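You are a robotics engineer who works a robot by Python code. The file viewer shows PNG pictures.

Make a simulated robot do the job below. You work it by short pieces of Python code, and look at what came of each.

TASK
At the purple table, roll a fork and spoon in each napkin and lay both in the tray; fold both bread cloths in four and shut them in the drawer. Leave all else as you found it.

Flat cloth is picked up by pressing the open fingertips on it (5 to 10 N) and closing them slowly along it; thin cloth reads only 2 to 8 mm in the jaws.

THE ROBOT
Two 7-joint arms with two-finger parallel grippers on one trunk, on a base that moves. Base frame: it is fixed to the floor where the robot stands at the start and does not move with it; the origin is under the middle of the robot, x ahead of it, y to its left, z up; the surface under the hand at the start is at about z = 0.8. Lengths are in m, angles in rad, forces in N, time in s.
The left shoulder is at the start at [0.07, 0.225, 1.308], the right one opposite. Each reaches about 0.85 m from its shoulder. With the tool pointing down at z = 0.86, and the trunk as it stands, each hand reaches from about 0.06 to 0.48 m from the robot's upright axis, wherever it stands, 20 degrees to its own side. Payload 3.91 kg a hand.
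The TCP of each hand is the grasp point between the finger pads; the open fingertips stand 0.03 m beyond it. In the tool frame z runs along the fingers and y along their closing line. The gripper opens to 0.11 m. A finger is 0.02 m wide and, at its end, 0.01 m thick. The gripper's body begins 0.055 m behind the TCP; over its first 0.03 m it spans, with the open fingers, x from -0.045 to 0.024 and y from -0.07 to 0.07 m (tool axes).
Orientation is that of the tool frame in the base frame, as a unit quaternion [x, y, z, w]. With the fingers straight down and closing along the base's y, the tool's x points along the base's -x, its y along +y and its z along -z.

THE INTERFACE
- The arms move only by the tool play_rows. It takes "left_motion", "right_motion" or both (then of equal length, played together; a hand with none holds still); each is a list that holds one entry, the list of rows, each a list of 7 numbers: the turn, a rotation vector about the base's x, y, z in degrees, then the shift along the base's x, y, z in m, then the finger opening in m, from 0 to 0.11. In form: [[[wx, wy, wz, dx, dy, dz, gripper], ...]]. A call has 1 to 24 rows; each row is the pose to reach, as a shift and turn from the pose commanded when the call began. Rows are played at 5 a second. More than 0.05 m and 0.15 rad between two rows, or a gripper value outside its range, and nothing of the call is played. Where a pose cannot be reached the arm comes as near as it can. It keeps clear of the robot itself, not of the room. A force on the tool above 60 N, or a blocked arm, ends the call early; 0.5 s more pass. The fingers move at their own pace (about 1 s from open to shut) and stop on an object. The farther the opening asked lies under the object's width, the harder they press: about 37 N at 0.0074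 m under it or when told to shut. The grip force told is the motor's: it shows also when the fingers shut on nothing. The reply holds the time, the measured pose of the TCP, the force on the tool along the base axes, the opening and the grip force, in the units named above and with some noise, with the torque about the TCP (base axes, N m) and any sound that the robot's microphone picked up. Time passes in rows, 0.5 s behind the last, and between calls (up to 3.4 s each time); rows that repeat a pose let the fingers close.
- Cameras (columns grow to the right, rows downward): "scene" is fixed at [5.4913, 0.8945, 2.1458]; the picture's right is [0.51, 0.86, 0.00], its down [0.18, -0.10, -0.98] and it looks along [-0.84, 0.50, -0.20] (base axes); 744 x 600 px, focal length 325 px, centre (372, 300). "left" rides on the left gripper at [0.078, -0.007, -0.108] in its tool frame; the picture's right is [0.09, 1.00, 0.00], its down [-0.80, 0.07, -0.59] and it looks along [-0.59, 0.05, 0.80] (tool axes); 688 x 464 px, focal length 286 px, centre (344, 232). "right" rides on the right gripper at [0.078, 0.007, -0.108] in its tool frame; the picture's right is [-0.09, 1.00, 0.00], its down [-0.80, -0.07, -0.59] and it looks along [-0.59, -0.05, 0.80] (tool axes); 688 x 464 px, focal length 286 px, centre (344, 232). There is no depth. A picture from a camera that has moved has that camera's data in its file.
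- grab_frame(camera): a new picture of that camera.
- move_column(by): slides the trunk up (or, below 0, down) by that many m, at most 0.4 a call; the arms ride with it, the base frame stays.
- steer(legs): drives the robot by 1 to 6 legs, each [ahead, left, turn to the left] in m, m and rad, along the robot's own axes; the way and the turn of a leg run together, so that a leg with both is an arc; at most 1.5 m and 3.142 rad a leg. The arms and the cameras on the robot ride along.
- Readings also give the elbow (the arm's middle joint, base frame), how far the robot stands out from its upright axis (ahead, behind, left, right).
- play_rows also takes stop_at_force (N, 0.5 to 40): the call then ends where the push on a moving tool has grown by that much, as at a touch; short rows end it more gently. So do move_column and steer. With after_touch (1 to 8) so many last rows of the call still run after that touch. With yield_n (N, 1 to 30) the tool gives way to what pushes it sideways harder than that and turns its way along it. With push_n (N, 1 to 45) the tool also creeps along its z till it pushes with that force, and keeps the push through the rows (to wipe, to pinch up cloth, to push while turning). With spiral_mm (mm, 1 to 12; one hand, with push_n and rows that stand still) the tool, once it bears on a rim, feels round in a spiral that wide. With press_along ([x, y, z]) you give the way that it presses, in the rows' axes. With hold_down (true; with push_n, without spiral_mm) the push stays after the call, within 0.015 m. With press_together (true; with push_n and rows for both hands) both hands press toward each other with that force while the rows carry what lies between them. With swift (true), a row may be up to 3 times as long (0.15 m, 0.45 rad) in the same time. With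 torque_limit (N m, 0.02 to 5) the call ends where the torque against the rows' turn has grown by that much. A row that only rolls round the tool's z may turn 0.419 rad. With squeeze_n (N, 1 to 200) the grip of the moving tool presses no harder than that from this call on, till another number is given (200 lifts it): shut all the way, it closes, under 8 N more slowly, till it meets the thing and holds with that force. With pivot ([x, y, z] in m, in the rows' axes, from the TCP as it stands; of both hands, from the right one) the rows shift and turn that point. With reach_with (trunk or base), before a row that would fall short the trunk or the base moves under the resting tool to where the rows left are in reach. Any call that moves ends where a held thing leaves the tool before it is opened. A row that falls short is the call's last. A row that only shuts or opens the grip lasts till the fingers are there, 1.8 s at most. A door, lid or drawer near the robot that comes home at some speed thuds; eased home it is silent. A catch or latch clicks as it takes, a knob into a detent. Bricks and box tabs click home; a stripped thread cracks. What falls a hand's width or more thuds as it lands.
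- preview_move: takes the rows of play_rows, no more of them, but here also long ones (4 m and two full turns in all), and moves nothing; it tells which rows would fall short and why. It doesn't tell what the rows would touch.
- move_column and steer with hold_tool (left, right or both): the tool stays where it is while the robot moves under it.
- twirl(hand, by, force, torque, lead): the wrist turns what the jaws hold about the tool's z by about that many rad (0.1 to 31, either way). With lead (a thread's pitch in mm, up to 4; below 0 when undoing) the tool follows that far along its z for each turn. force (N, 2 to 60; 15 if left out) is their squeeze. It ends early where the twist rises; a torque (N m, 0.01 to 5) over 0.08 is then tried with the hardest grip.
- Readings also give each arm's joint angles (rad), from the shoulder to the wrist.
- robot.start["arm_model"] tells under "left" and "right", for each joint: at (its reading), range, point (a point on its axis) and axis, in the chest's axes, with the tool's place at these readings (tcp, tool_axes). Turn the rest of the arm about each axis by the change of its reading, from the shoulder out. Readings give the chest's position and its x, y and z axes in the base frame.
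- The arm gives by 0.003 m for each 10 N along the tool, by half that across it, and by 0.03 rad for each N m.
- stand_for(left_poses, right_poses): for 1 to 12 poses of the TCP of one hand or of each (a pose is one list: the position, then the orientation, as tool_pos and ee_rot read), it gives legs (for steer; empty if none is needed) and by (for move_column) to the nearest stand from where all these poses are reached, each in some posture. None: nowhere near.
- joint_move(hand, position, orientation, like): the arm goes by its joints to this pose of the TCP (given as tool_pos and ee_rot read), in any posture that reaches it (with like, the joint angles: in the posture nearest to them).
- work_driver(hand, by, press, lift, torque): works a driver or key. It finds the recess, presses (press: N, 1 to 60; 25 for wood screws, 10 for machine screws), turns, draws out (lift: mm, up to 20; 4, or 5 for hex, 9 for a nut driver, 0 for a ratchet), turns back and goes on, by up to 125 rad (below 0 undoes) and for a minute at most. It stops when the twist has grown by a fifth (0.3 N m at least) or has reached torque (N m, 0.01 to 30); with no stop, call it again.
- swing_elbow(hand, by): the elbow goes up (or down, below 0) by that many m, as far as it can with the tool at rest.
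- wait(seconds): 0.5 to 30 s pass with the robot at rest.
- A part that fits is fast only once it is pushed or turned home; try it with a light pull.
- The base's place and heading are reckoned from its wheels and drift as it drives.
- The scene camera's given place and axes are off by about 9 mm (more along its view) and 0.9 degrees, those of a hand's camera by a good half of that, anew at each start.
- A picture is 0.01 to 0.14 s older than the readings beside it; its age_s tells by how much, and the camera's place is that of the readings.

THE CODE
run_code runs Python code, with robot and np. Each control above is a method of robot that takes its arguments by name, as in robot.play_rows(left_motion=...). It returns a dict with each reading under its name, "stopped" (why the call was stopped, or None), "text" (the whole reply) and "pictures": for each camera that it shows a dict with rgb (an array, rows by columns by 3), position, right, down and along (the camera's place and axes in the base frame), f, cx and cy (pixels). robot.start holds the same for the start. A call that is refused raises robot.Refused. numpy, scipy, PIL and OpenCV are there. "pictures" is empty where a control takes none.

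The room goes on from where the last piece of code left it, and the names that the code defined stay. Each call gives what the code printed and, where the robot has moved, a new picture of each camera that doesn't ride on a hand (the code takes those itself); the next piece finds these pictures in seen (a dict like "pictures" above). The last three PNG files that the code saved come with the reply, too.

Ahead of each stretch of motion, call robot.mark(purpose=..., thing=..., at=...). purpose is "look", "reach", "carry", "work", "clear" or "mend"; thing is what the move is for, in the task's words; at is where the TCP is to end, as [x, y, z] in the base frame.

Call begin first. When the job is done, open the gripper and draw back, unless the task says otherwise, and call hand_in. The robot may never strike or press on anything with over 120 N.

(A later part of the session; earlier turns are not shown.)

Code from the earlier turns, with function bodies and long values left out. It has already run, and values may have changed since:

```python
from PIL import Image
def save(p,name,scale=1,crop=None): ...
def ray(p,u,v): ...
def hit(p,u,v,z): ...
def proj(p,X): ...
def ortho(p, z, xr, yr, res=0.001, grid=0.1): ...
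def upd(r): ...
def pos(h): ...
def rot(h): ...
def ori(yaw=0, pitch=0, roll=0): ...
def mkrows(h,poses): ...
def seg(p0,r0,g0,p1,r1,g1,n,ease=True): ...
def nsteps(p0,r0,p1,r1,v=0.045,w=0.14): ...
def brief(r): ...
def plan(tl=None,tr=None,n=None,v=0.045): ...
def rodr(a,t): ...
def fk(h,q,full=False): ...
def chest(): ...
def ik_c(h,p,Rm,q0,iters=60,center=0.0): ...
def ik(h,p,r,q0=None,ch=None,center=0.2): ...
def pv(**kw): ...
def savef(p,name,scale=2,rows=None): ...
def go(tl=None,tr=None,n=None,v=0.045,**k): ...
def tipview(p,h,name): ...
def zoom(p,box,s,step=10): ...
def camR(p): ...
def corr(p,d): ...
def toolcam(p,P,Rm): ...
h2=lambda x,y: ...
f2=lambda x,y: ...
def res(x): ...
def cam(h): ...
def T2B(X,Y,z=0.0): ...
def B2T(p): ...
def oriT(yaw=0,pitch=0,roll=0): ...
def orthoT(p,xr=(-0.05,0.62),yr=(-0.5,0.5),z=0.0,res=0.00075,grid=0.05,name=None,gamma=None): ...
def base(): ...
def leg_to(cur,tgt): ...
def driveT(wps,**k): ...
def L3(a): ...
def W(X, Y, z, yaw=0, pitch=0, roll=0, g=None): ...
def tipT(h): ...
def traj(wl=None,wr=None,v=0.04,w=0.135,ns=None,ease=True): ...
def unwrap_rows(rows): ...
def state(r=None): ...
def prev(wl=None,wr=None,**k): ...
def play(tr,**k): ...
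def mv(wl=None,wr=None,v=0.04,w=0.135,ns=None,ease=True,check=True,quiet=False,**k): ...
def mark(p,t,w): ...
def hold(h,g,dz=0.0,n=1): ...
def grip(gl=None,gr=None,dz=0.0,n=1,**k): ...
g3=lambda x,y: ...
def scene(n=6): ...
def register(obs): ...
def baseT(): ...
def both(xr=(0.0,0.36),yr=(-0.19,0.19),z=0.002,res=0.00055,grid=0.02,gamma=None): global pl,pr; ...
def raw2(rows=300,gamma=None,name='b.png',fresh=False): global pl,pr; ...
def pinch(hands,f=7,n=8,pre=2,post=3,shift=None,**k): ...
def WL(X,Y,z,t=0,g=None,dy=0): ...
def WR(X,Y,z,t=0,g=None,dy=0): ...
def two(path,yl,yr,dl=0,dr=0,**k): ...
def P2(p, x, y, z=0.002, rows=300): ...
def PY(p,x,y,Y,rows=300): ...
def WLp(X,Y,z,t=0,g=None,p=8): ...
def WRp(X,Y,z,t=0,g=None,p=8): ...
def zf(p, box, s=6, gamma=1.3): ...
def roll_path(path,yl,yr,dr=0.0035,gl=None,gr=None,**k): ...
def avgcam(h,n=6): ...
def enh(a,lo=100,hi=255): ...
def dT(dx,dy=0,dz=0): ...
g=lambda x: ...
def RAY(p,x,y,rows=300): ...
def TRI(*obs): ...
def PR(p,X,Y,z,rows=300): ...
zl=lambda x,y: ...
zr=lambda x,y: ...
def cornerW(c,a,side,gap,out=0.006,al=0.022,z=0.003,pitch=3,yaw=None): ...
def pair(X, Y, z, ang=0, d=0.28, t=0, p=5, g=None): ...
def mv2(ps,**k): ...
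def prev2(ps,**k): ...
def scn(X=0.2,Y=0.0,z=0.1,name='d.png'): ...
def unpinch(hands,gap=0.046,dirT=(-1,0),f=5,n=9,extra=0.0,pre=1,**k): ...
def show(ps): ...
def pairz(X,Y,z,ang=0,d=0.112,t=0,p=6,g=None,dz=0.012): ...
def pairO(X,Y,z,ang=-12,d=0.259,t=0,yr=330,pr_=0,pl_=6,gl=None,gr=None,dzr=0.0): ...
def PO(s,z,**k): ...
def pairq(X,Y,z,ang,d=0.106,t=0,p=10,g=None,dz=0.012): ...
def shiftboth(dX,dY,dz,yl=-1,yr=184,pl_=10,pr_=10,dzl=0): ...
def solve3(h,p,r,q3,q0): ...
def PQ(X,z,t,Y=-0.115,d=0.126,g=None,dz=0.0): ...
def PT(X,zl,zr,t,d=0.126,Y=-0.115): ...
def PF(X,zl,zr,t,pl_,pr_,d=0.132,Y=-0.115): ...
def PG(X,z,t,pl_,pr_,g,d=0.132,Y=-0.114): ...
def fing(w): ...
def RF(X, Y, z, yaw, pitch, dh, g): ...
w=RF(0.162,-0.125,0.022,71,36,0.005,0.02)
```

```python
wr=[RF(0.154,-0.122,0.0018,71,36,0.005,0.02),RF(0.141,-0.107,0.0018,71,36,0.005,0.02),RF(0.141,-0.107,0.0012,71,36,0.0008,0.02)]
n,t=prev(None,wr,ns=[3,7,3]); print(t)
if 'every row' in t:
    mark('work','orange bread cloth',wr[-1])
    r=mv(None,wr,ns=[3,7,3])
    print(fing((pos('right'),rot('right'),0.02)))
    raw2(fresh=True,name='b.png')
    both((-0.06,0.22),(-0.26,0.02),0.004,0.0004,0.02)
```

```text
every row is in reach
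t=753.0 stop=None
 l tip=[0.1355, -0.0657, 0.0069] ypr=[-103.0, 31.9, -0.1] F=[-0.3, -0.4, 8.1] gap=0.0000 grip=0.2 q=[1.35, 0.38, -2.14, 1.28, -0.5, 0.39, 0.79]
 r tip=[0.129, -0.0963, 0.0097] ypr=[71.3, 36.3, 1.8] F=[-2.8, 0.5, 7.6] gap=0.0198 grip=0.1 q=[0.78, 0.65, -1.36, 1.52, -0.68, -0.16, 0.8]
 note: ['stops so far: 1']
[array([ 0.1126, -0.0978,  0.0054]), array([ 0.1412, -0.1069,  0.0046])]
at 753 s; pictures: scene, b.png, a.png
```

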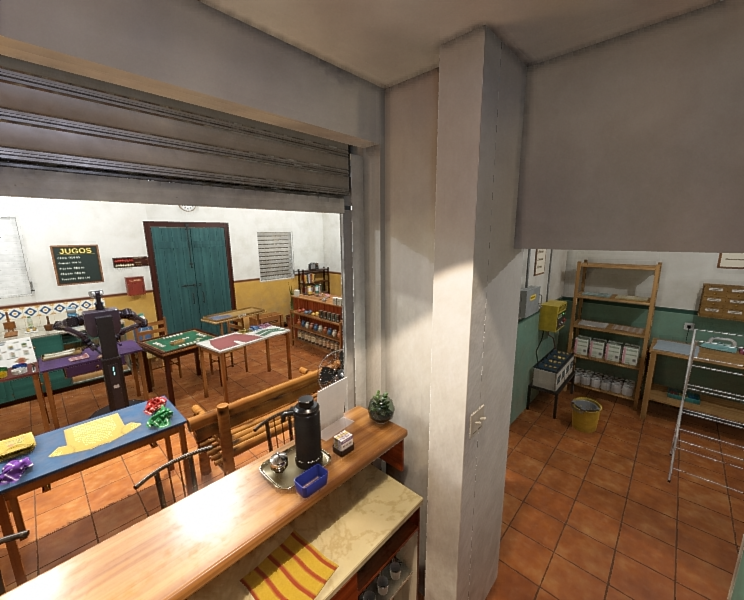

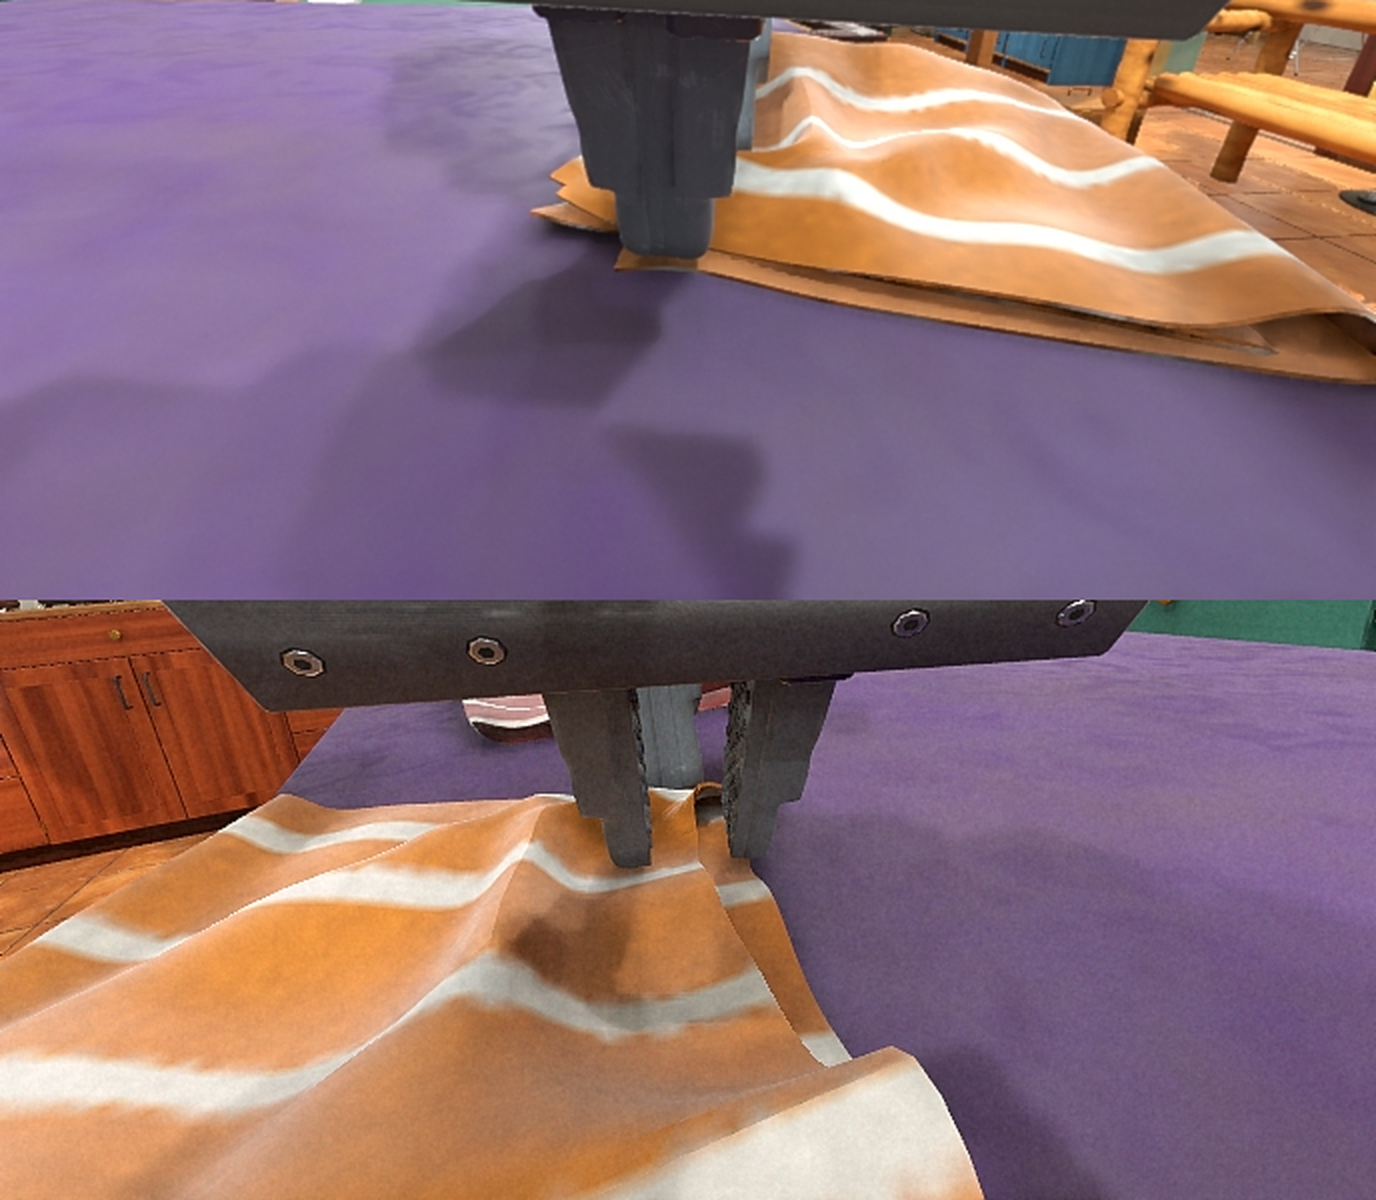

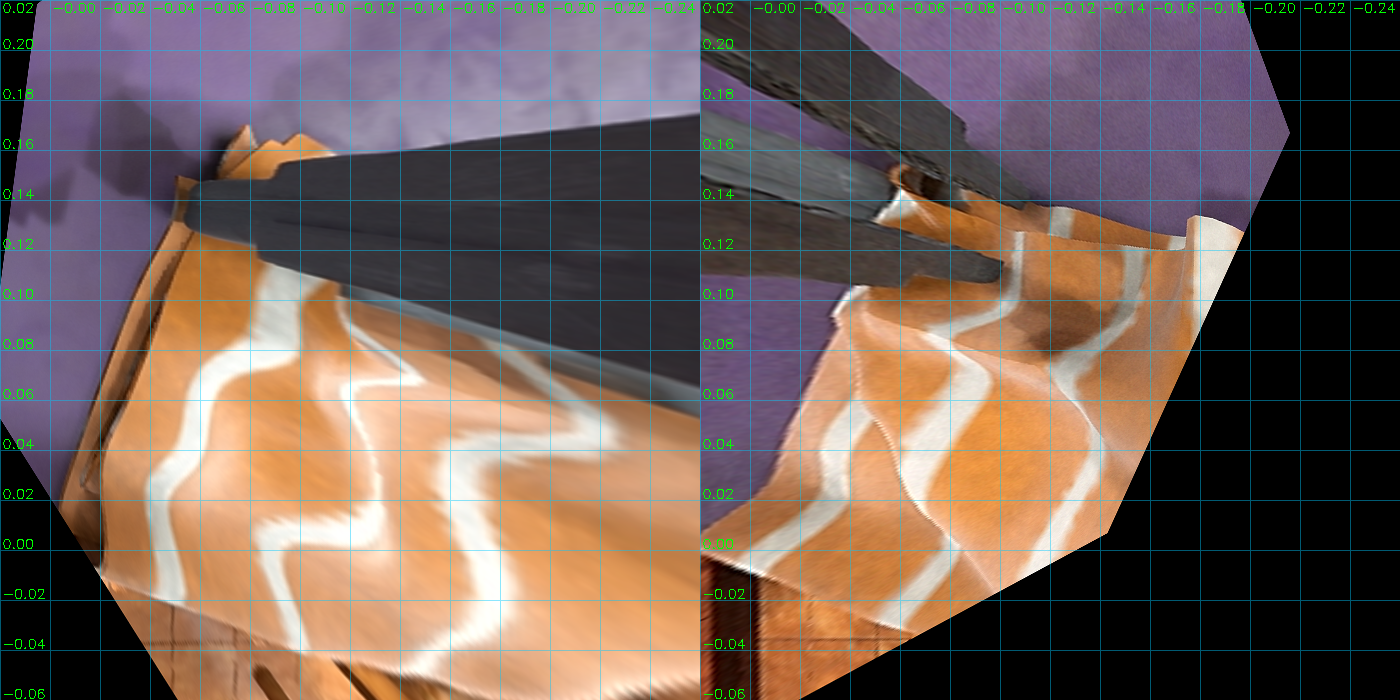

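```python
wl=[W(0.137,-0.060,0.025,-103,32,0,0.0),W(0.105,-0.045,0.04,-109,32,0,0.0)]
mark('work','orange bread cloth',wl[-1])
r=mv(wl,None,ns=[2,3])
raw2(fresh=True,name='b.png')
both((-0.06,0.22),(-0.26,0.02),0.004,0.0004,0.02)
```

```text
t=754.7 stop=None
 l tip=[0.1041, -0.0452, 0.037] ypr=[-108.7, 31.7, -0.1] F=[-1.8, 0.8, 2.1] gap=0.0000 grip=0.0 q=[1.45, 0.48, -2.18, 1.47, -0.54, 0.38, 0.74]
 r tip=[0.1291, -0.0962, 0.0095] ypr=[71.3, 36.2, 1.9] F=[-2.0, -0.3, 5.9] gap=0.0198 grip=0.5 q=[0.78, 0.65, -1.36, 1.52, -0.68, -0.16, 0.8]
 note: ['stops so far: 1']
at 755 s; pictures: scene, b.png, a.png
```

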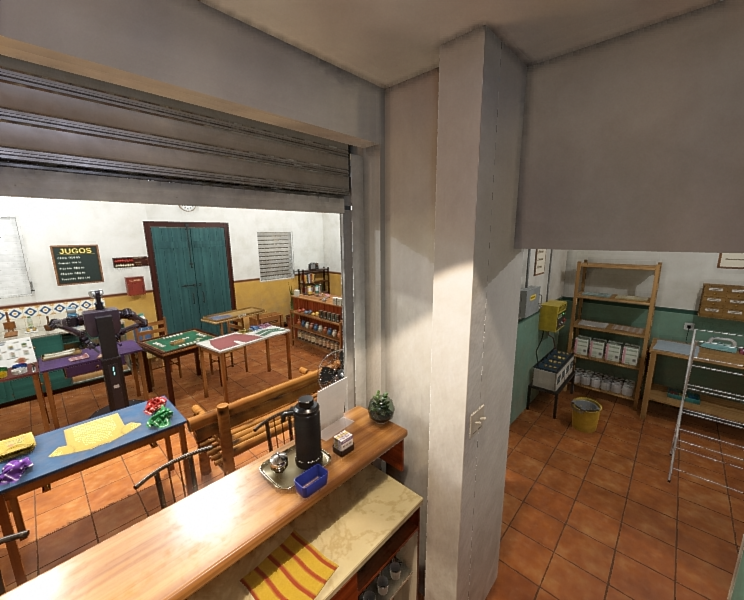

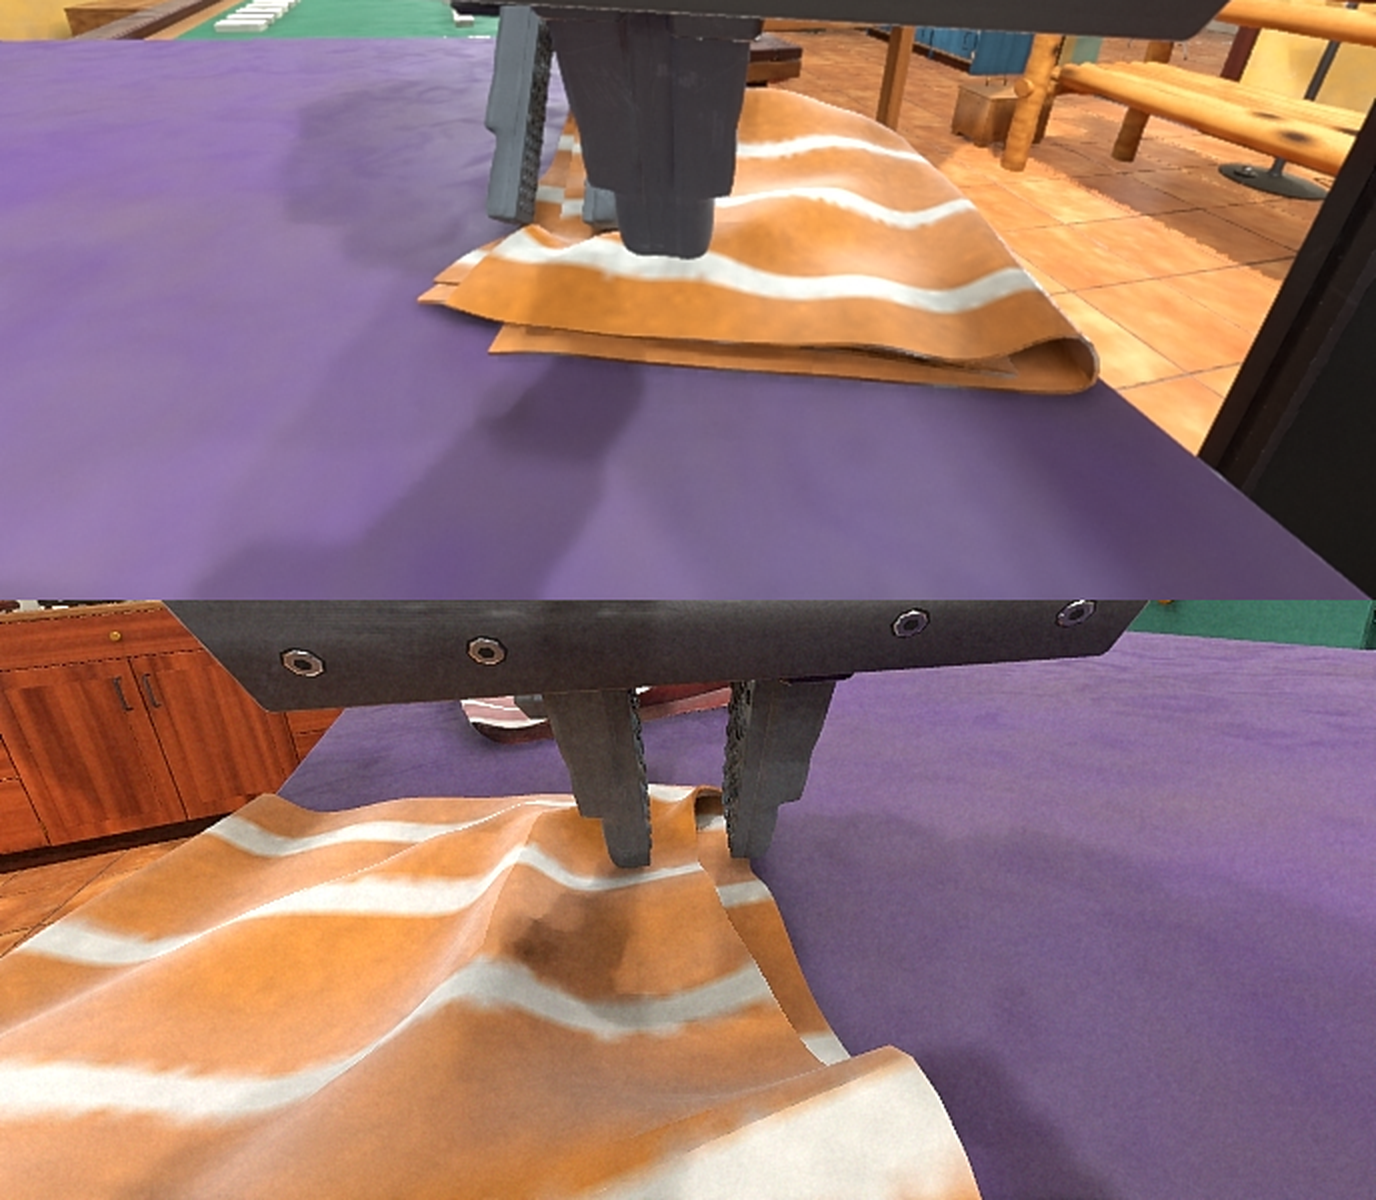

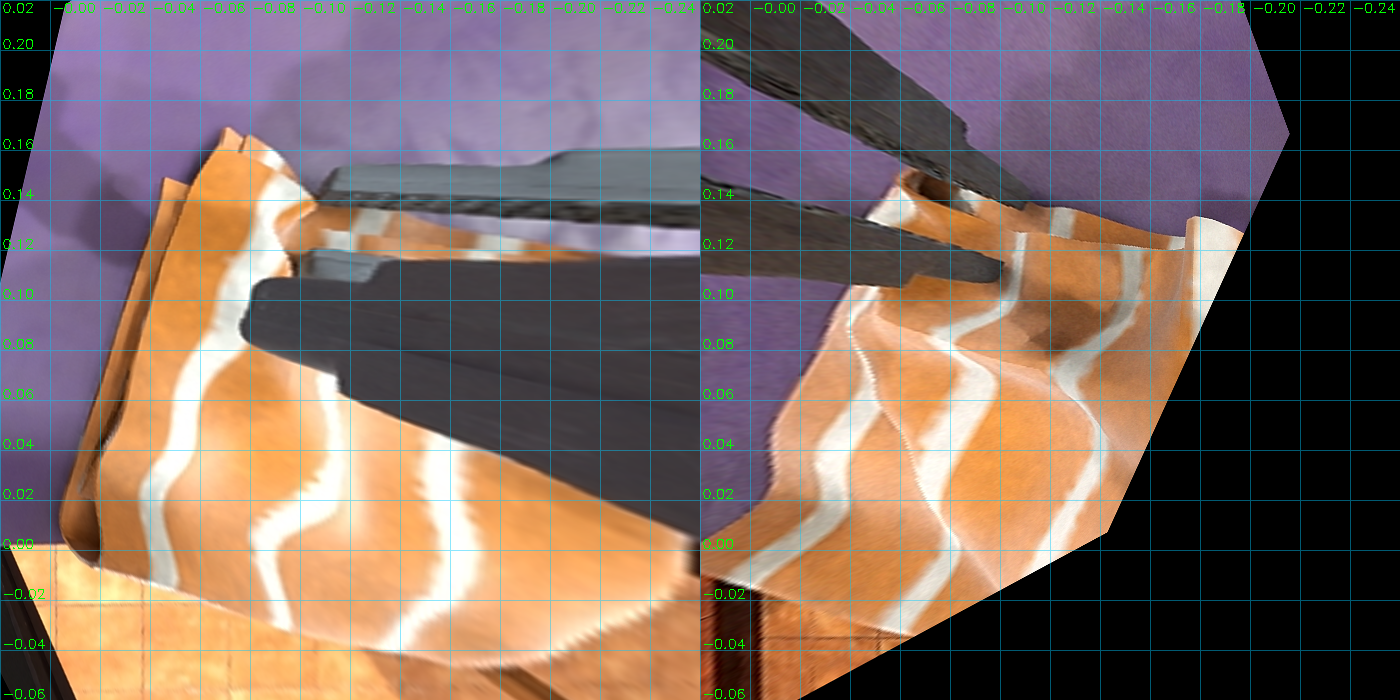

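```python
def LF(X,Y,z,yaw,pitch,roll=0,g=0.0):
    f=np.array(fing(W(0,0,0,yaw,pitch,roll,g))); c=f.mean(0); c[2]=f[:,2].min()
    return W(X-c[0],Y-c[1],z-c[2],yaw,pitch,roll,g)
u=np.array([0.934,-0.358]); v=np.array([0.358,0.934]); c0=np.array([0.1126,-0.098])
for p in (36,44):
  for dv0,dv1 in ((0.035,0.03),(0.025,0.02),(0.025,0.0),(0.015,0.0)):
    a=c0-0.008*u+dv0*v; b=c0-0.115*u+dv1*v
    wl=[LF(a[0],a[1],0.025,-109,p),LF(a[0],a[1],0.0065,-109,p),LF(b[0],b[1],0.0065,-109,p)]
    print(p,dv0,dv1,np.round(a,3),np.round(b,3),prev(wl,None,ns=[3,3,12])[1][:200])
```

```text
36 0.035 0.03 [ 0.118 -0.062] [ 0.016 -0.029] every row is in reach
36 0.025 0.02 [ 0.114 -0.072] [ 0.012 -0.038] every row is in reach
36 0.025 0.0 [ 0.114 -0.072] [ 0.005 -0.057] every row is in reach
36 0.015 0.0 [ 0.11  -0.081] [ 0.005 -0.057] every row is in reach
44 0.035 0.03 [ 0.118 -0.062] [ 0.016 -0.029] every row is in reach
44 0.025 0.02 [ 0.114 -0.072] [ 0.012 -0.038] every row is in reach
44 0.025 0.0 [ 0.114 -0.072] [ 0.005 -0.057] every row is in reach
44 0.015 0.0 [ 0.11  -0.081] [ 0.005 -0.057] every row is in reach
at 755 s; pictures: scene
```

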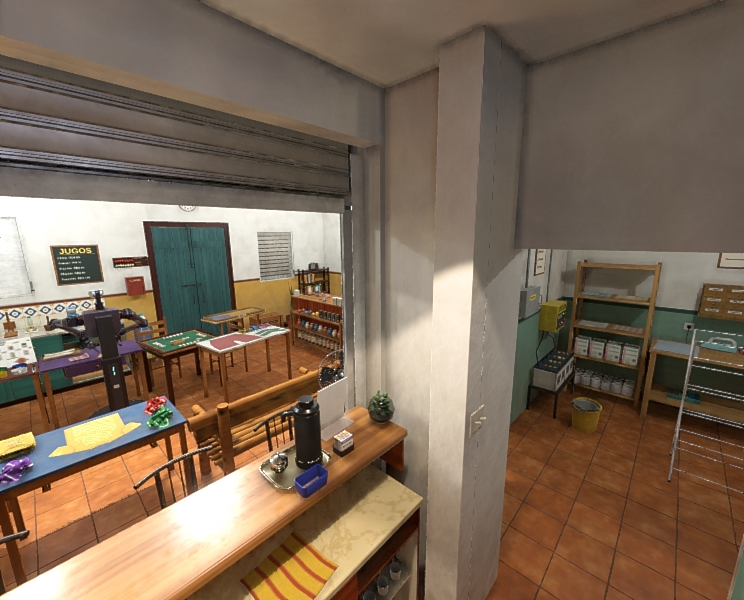

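```python
a=c0-0.022*u+0.023*v; b=c0-0.105*u-0.003*v
wl=[LF(a[0],a[1],0.025,-109,40),LF(a[0],a[1],0.0062,-109,40),LF(b[0],b[1],0.0062,-109,40)]
mark('work','orange bread cloth',wl[-1])
r=mv(wl,None,ns=[2,3,12])
print(fing((pos('left'),rot('left'),0.0)))
raw2(fresh=True,name='b.png')
both((-0.06,0.22),(-0.26,0.02),0.004,0.0004,0.02)
```

```text
t=758.7 stop=None
 l tip=[0.0114, -0.0691, 0.0117] ypr=[-109.5, 40.5, 0.3] F=[-3.3, 1.3, 1.6] gap=0.0000 grip=0.1 q=[1.3, 0.59, -2.18, 1.65, -0.38, 0.28, 0.68]
 r tip=[0.129, -0.0959, 0.0095] ypr=[71.3, 36.2, 1.9] F=[-1.8, -0.3, 6.1] gap=0.0198 grip=0.3 q=[0.78, 0.65, -1.36, 1.52, -0.68, -0.16, 0.8]
 note: ['stops so far: 1']
[array([ 0.0181, -0.065 ,  0.0065]), array([ 0.0087, -0.0617,  0.0065])]
at 759 s; pictures: scene, b.png, a.png
```

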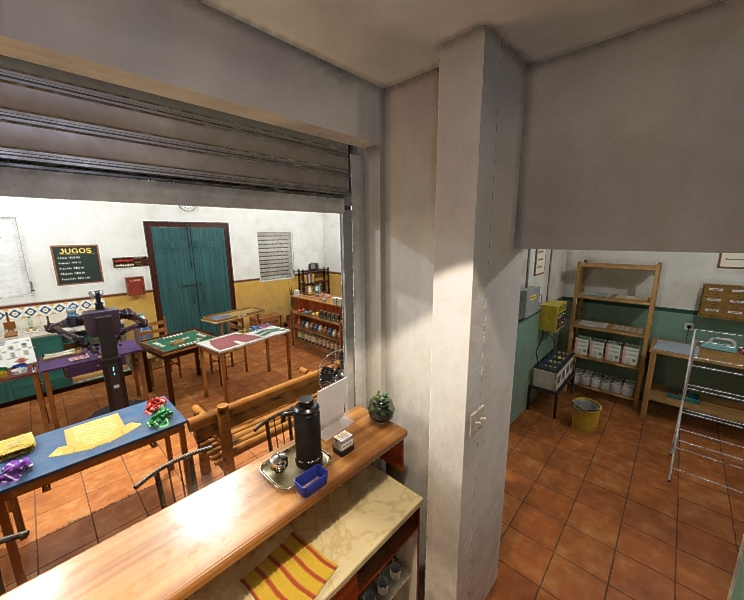

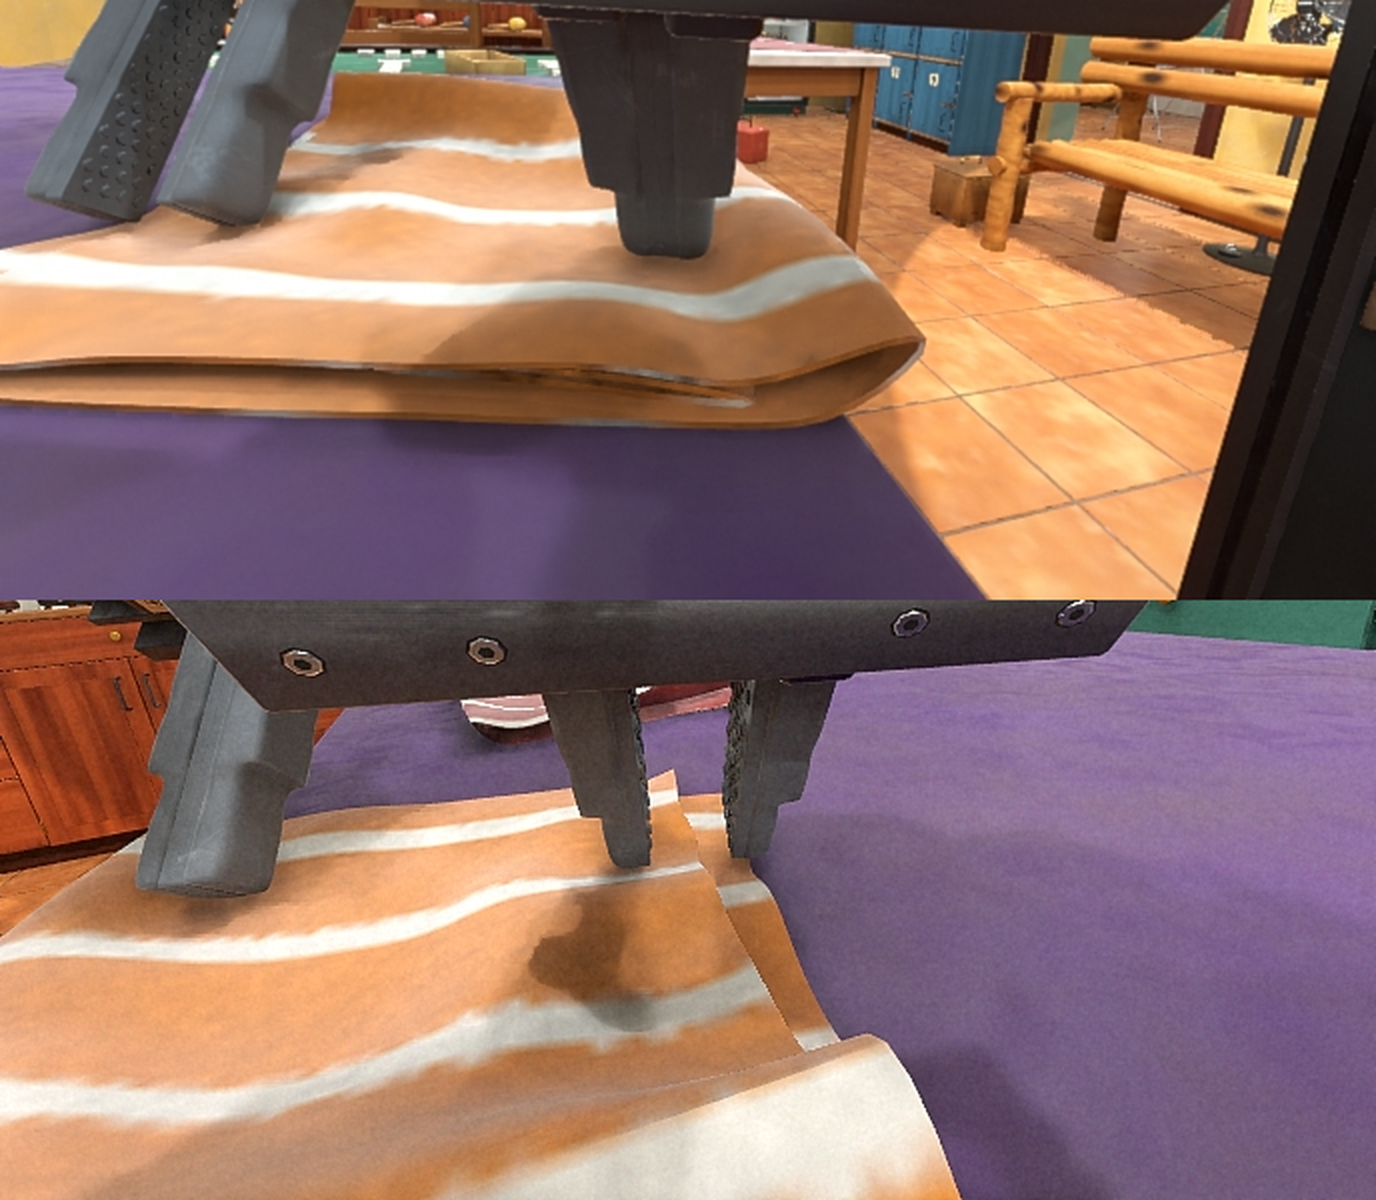

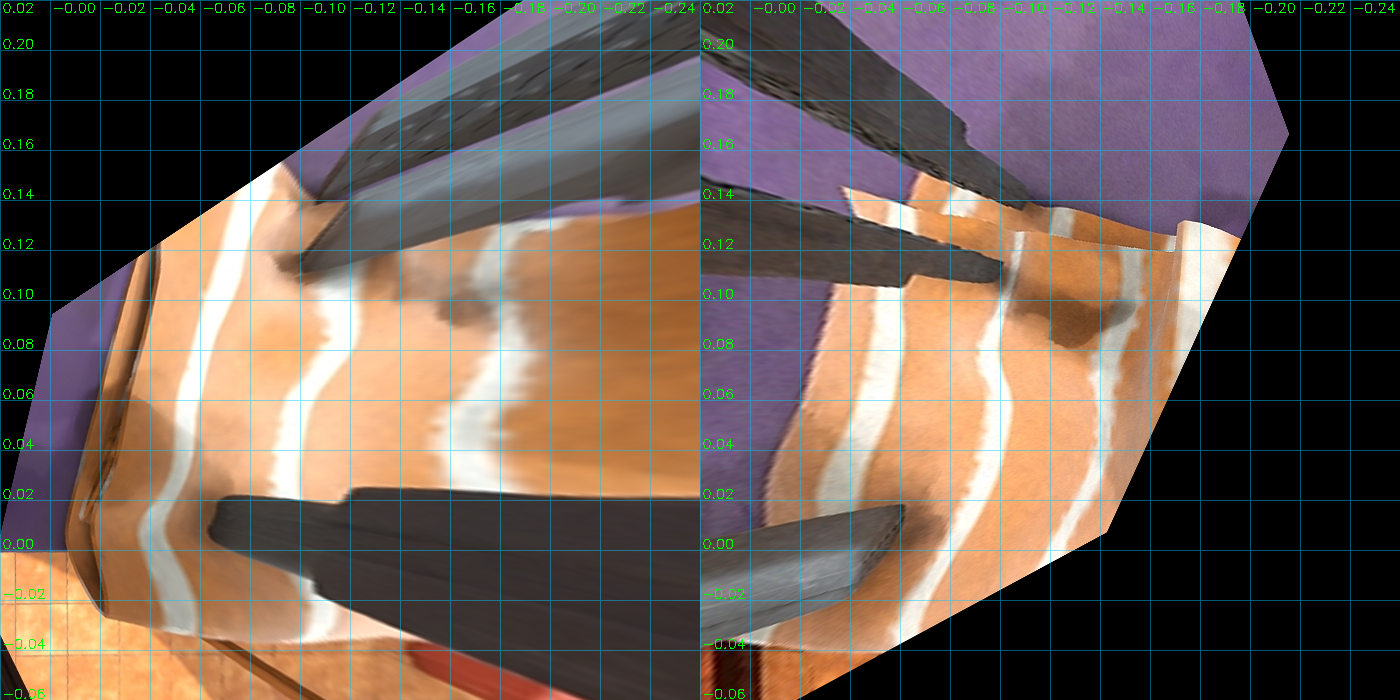

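```python
wl=[W(0.015,-0.064,0.03,-107,38,0,0.0),W(0.06,0.01,0.085,-95,15,0,0.0)]
wr=[W(0.129,-0.099,0.03,72,34,2,0.02),W(0.09,-0.19,0.08,80,12,0,0.02)]
mark('clear','orange bread cloth',wr[-1])
r=mv(wl,wr,ns=[2,None])
raw2(fresh=True,name='b.png')
both((-0.08,0.24),(-0.26,0.06),0.004,0.00045,0.02)
```

```text
t=760.5 stop=None
 l tip=[0.0602, 0.01, 0.0848] ypr=[-94.7, 15.0, -0.1] F=[-2.0, 2.1, 1.1] gap=0.0000 grip=0.0 q=[1.62, 0.65, -2.16, 1.9, -0.8, -0.02, 1.1]
 r tip=[0.0896, -0.1901, 0.0771] ypr=[79.9, 11.6, -0.4] F=[-0.2, -1.0, -1.4] gap=0.0198 grip=0.0 q=[1.03, 0.75, -1.39, 1.78, -1.25, -0.34, 1.08]
 note: ['stops so far: 1']
at 760 s; pictures: scene, b.png, a.png
```

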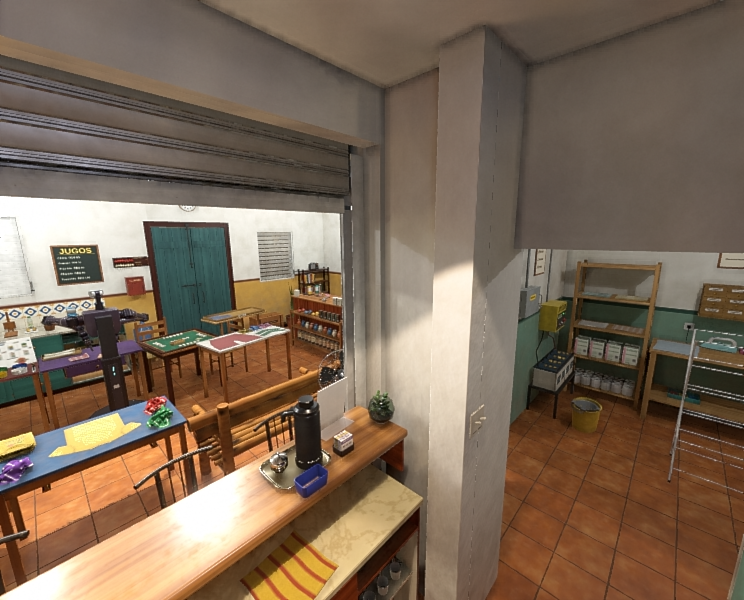

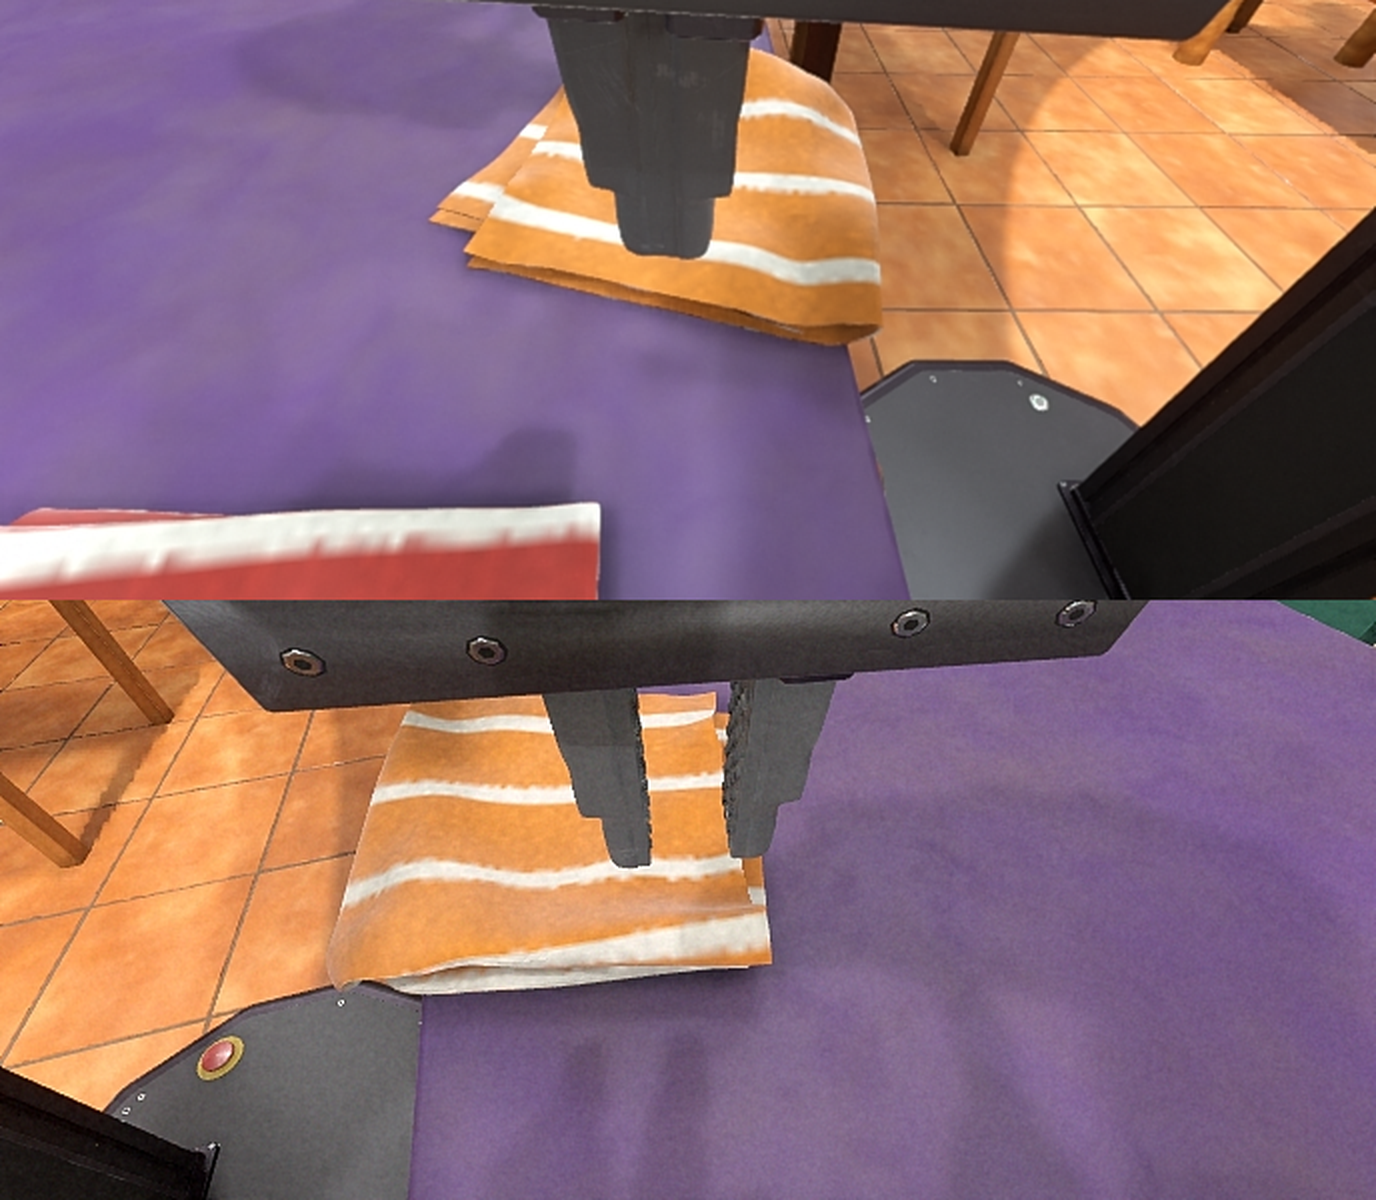

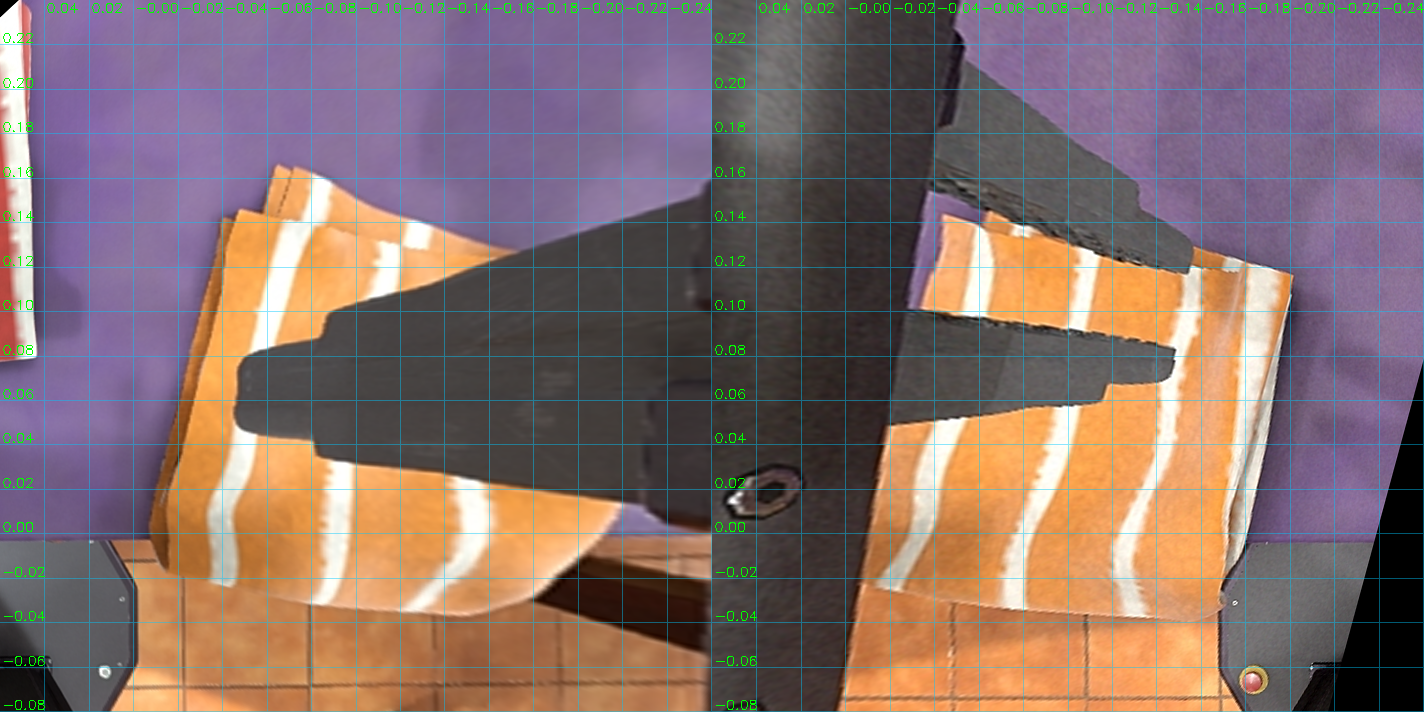

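```python
print(baseT())
for yaw,p in ((0,35),(0,45),(0,55),(-15,40)):
    wl=[W(-0.05,0.02,0.07,-45,25,0,0.05),W(-0.075,0.005,-0.02,yaw,p,0,0.055),W(-0.025,0.005,-0.08,yaw,p,0,0.055)]
    print(yaw,p,prev(wl,None))
```

```text
[-0.34513936 -0.07980675 -0.00268705]
0 35 (16, 'every row is in reach')
0 45 (16, 'every row is in reach')
0 55 (17, 'every row is in reach')
-15 40 (14, 'every row is in reach')
at 760 s; pictures: scene
```

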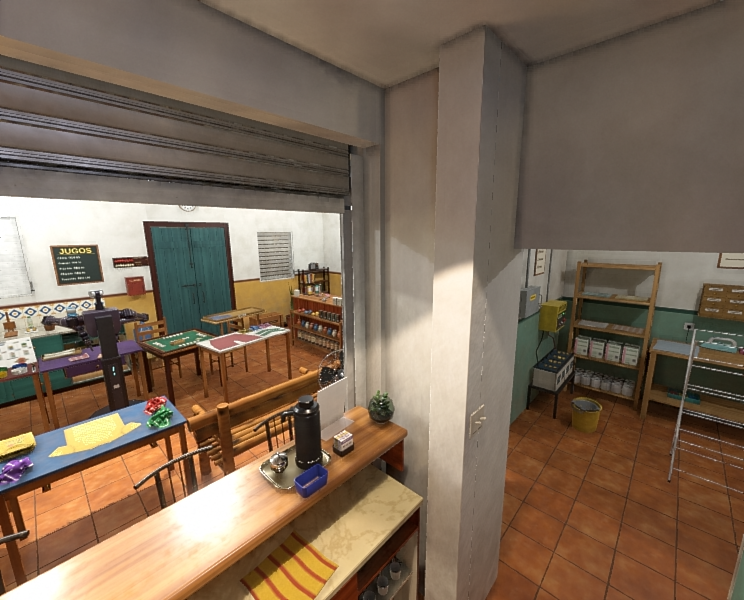

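```python
wl=[W(-0.04,0.02,0.075,-40,28,0,0.055),W(-0.085,0.008,0.01,0,45,0,0.06)]
mark('reach','drawer knob',W(-0.025,0.005,-0.08,0,45,0,0.06))
r=mv(wl,None)
k1=cam('left'); raw2(fresh=True,rows=464,name='b.png')
```

```text
t=764.0 stop=None
 l tip=[-0.0849, 0.008, 0.0095] ypr=[-0.3, 44.8, 0.4] F=[-1.9, 0.0, -1.6] gap=0.0580 grip=0.0 q=[-0.04, 0.58, -1.66, 1.93, 1.46, -0.69, 0.29]
 r tip=[0.0896, -0.1901, 0.0762] ypr=[79.9, 11.6, -0.2] F=[-2.0, -2.2, 0.1] gap=0.0198 grip=0.0 q=[1.03, 0.74, -1.39, 1.77, -1.25, -0.34, 1.07]
 note: ['stops so far: 1']
at 764 s; pictures: scene, b.png
```

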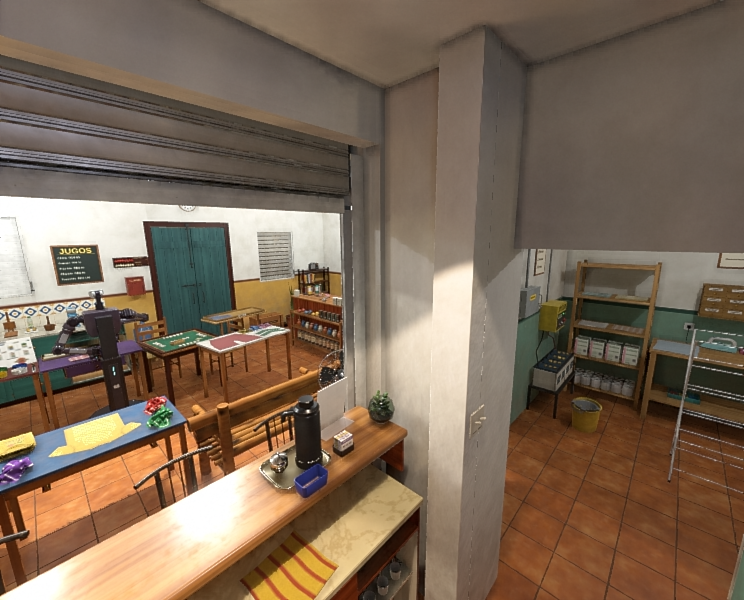

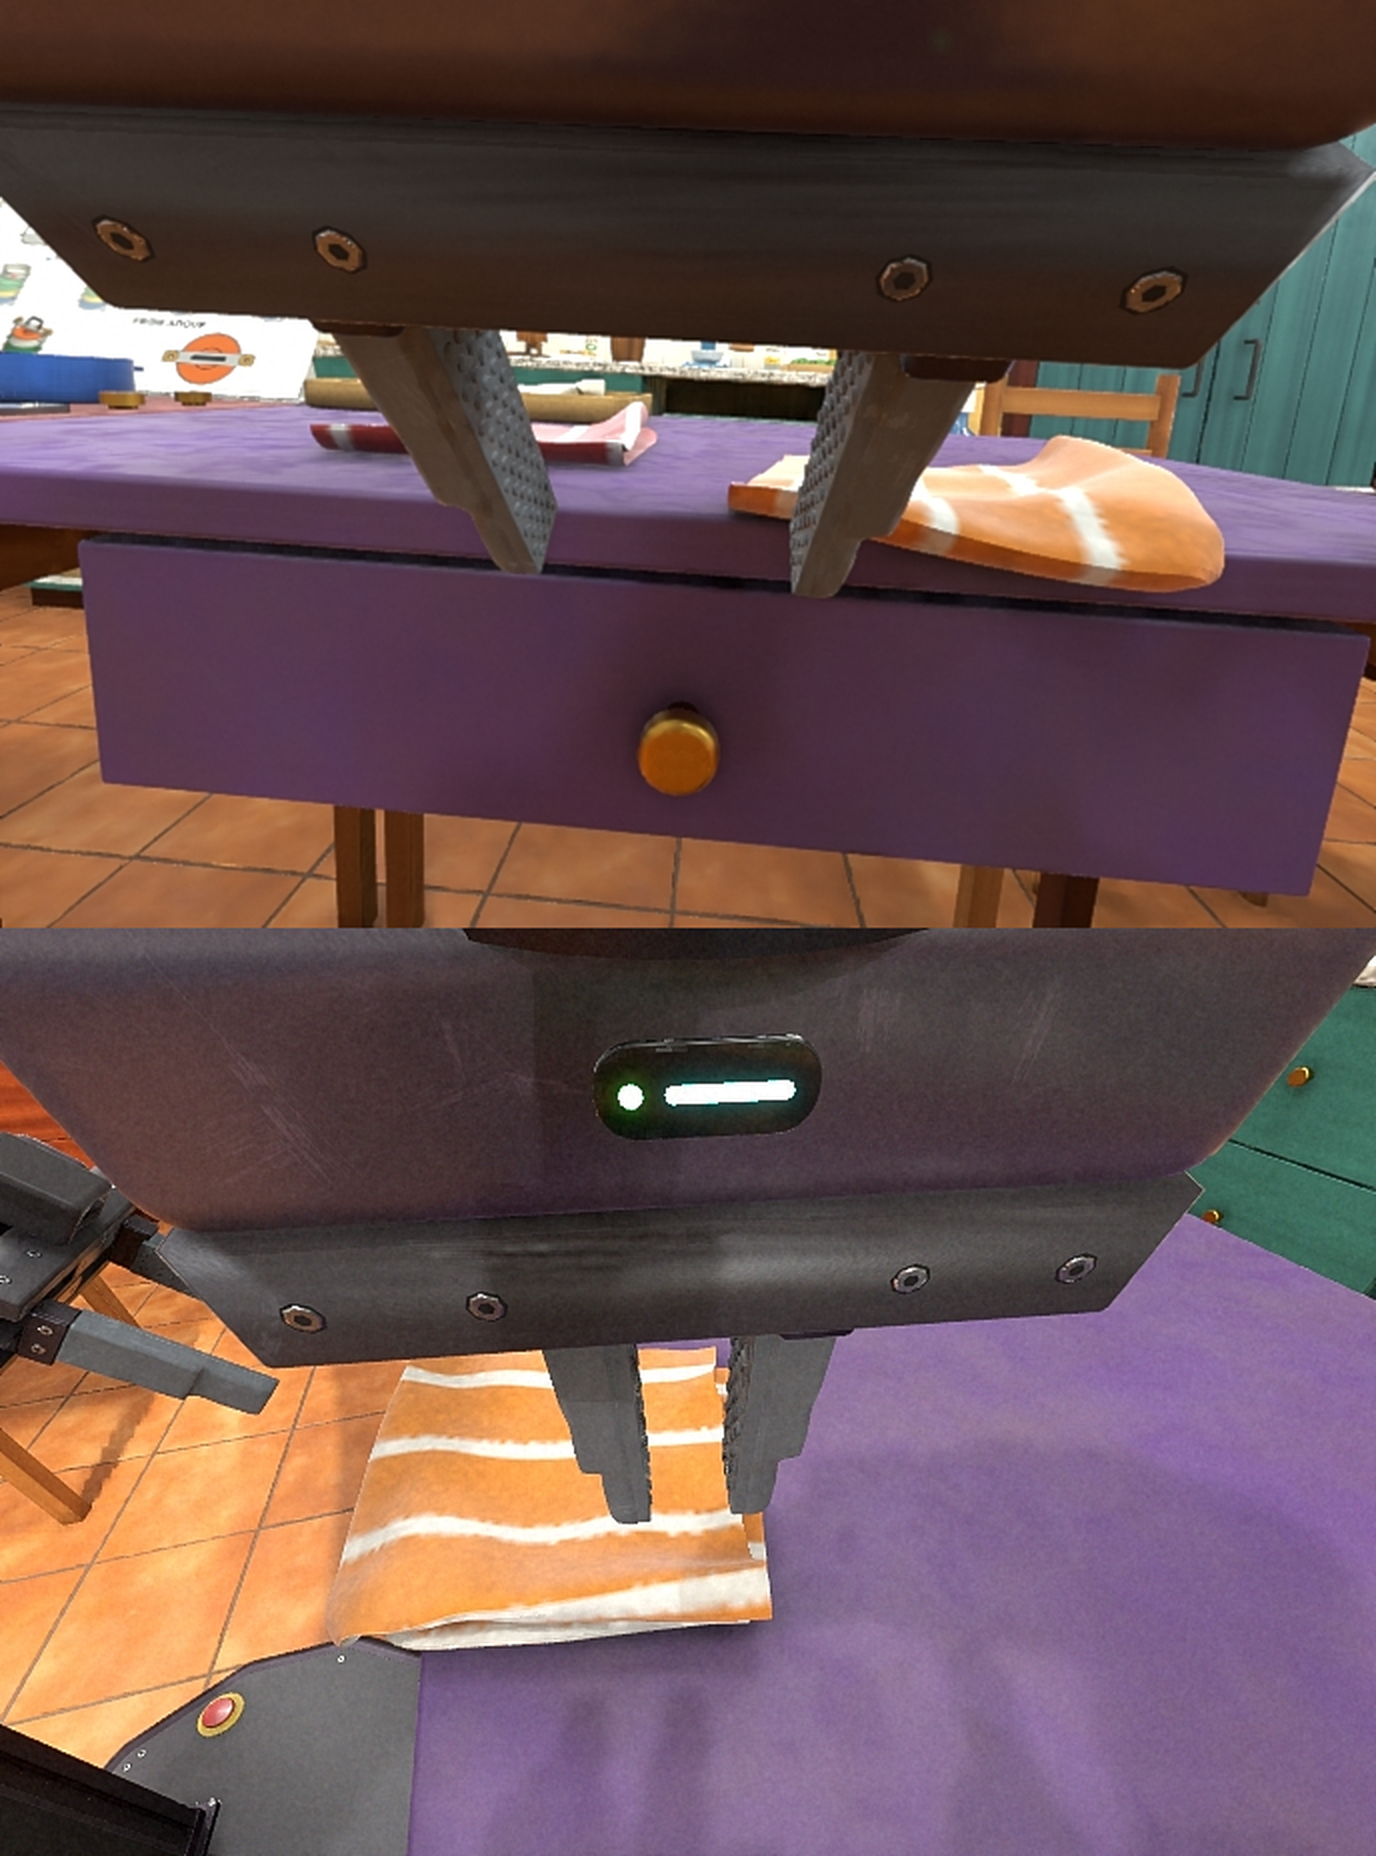

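```python
def ray2(p,x,y):
    # x,y in a rows=464 raw2 picture of that camera
    u_,v_=(1376-x)/2-0.5,(928-y)/2-0.5
    d=np.array(p['along'])+np.array(p['right'])*(u_-p['cx'])/p['f']+np.array(p['down'])*(v_-p['cy'])/p['f']
    o=B2T(np.array(p['position'])); e=B2T(np.array(p['position'])+d); d=e-o
    return o,d/np.linalg.norm(d)
def atX(p,x,y,X):
    o,d=ray2(p,x,y); return np.round(o+d*(X-o[0])/d[0],4)
for X in (0.0,-0.005):
    print(X,[atX(k1,*c,X).tolist() for c in ((80,542),(103,782),(1370,635),(1310,893))], 'edge',atX(k1,650,497,X),atX(k1,650,565,X))
for X in (-0.025,-0.03,-0.035): print('face',atX(k1,678,761,X),'rim',atX(k1,638,752,X+0.005),atX(k1,720,752,X+0.005))
r=mv([W(-0.075,0.004,-0.04,0,45,0,0.06)],None)
k2=cam('left'); raw2(fresh=True,rows=464,name='b.png')
Image.open('b.png').crop((0,0,1376,928)).save('b.png')
```

```text
0.0 [[0.0, 0.2649, -0.0314], [0.0, 0.2657, -0.1436], [-0.0, -0.2519, -0.0304], [0.0, -0.2528, -0.1412]] edge [0.     0.0234 0.0043] [ 0.      0.0221 -0.0234]
-0.005 [[-0.005, 0.2588, -0.0295], [-0.005, 0.2596, -0.1392], [-0.005, -0.2462, -0.0286], [-0.005, -0.2471, -0.1368]] edge [-0.005   0.0228  0.0054] [-0.005   0.0215 -0.0217]
face [-0.025   0.0054 -0.0898] rim [-0.02    0.0211 -0.0911] [-0.02   -0.0101 -0.0881]
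face [-0.03    0.0052 -0.0862] rim [-0.025   0.0205 -0.0876] [-0.025  -0.0099 -0.0846]
face [-0.035   0.005  -0.0826] rim [-0.03    0.0199 -0.084 ] [-0.03   -0.0097 -0.0812]
t=764.8 stop=None
 l tip=[-0.0749, 0.004, -0.0402] ypr=[-0.0, 45.1, -0.1] F=[-1.7, 0.5, 0.6] gap=0.0580 grip=0.1 q=[-0.12, 0.54, -1.51, 1.74, 1.24, -0.61, 0.45]
 r tip=[0.0898, -0.1901, 0.0764] ypr=[79.9, 11.6, -0.4] F=[-1.3, -1.3, 0.8] gap=0.0198 grip=0.0 q=[1.03, 0.74, -1.39, 1.77, -1.25, -0.34, 1.07]
 note: ['stops so far: 1']
at 765 s; pictures: scene, b.png
```

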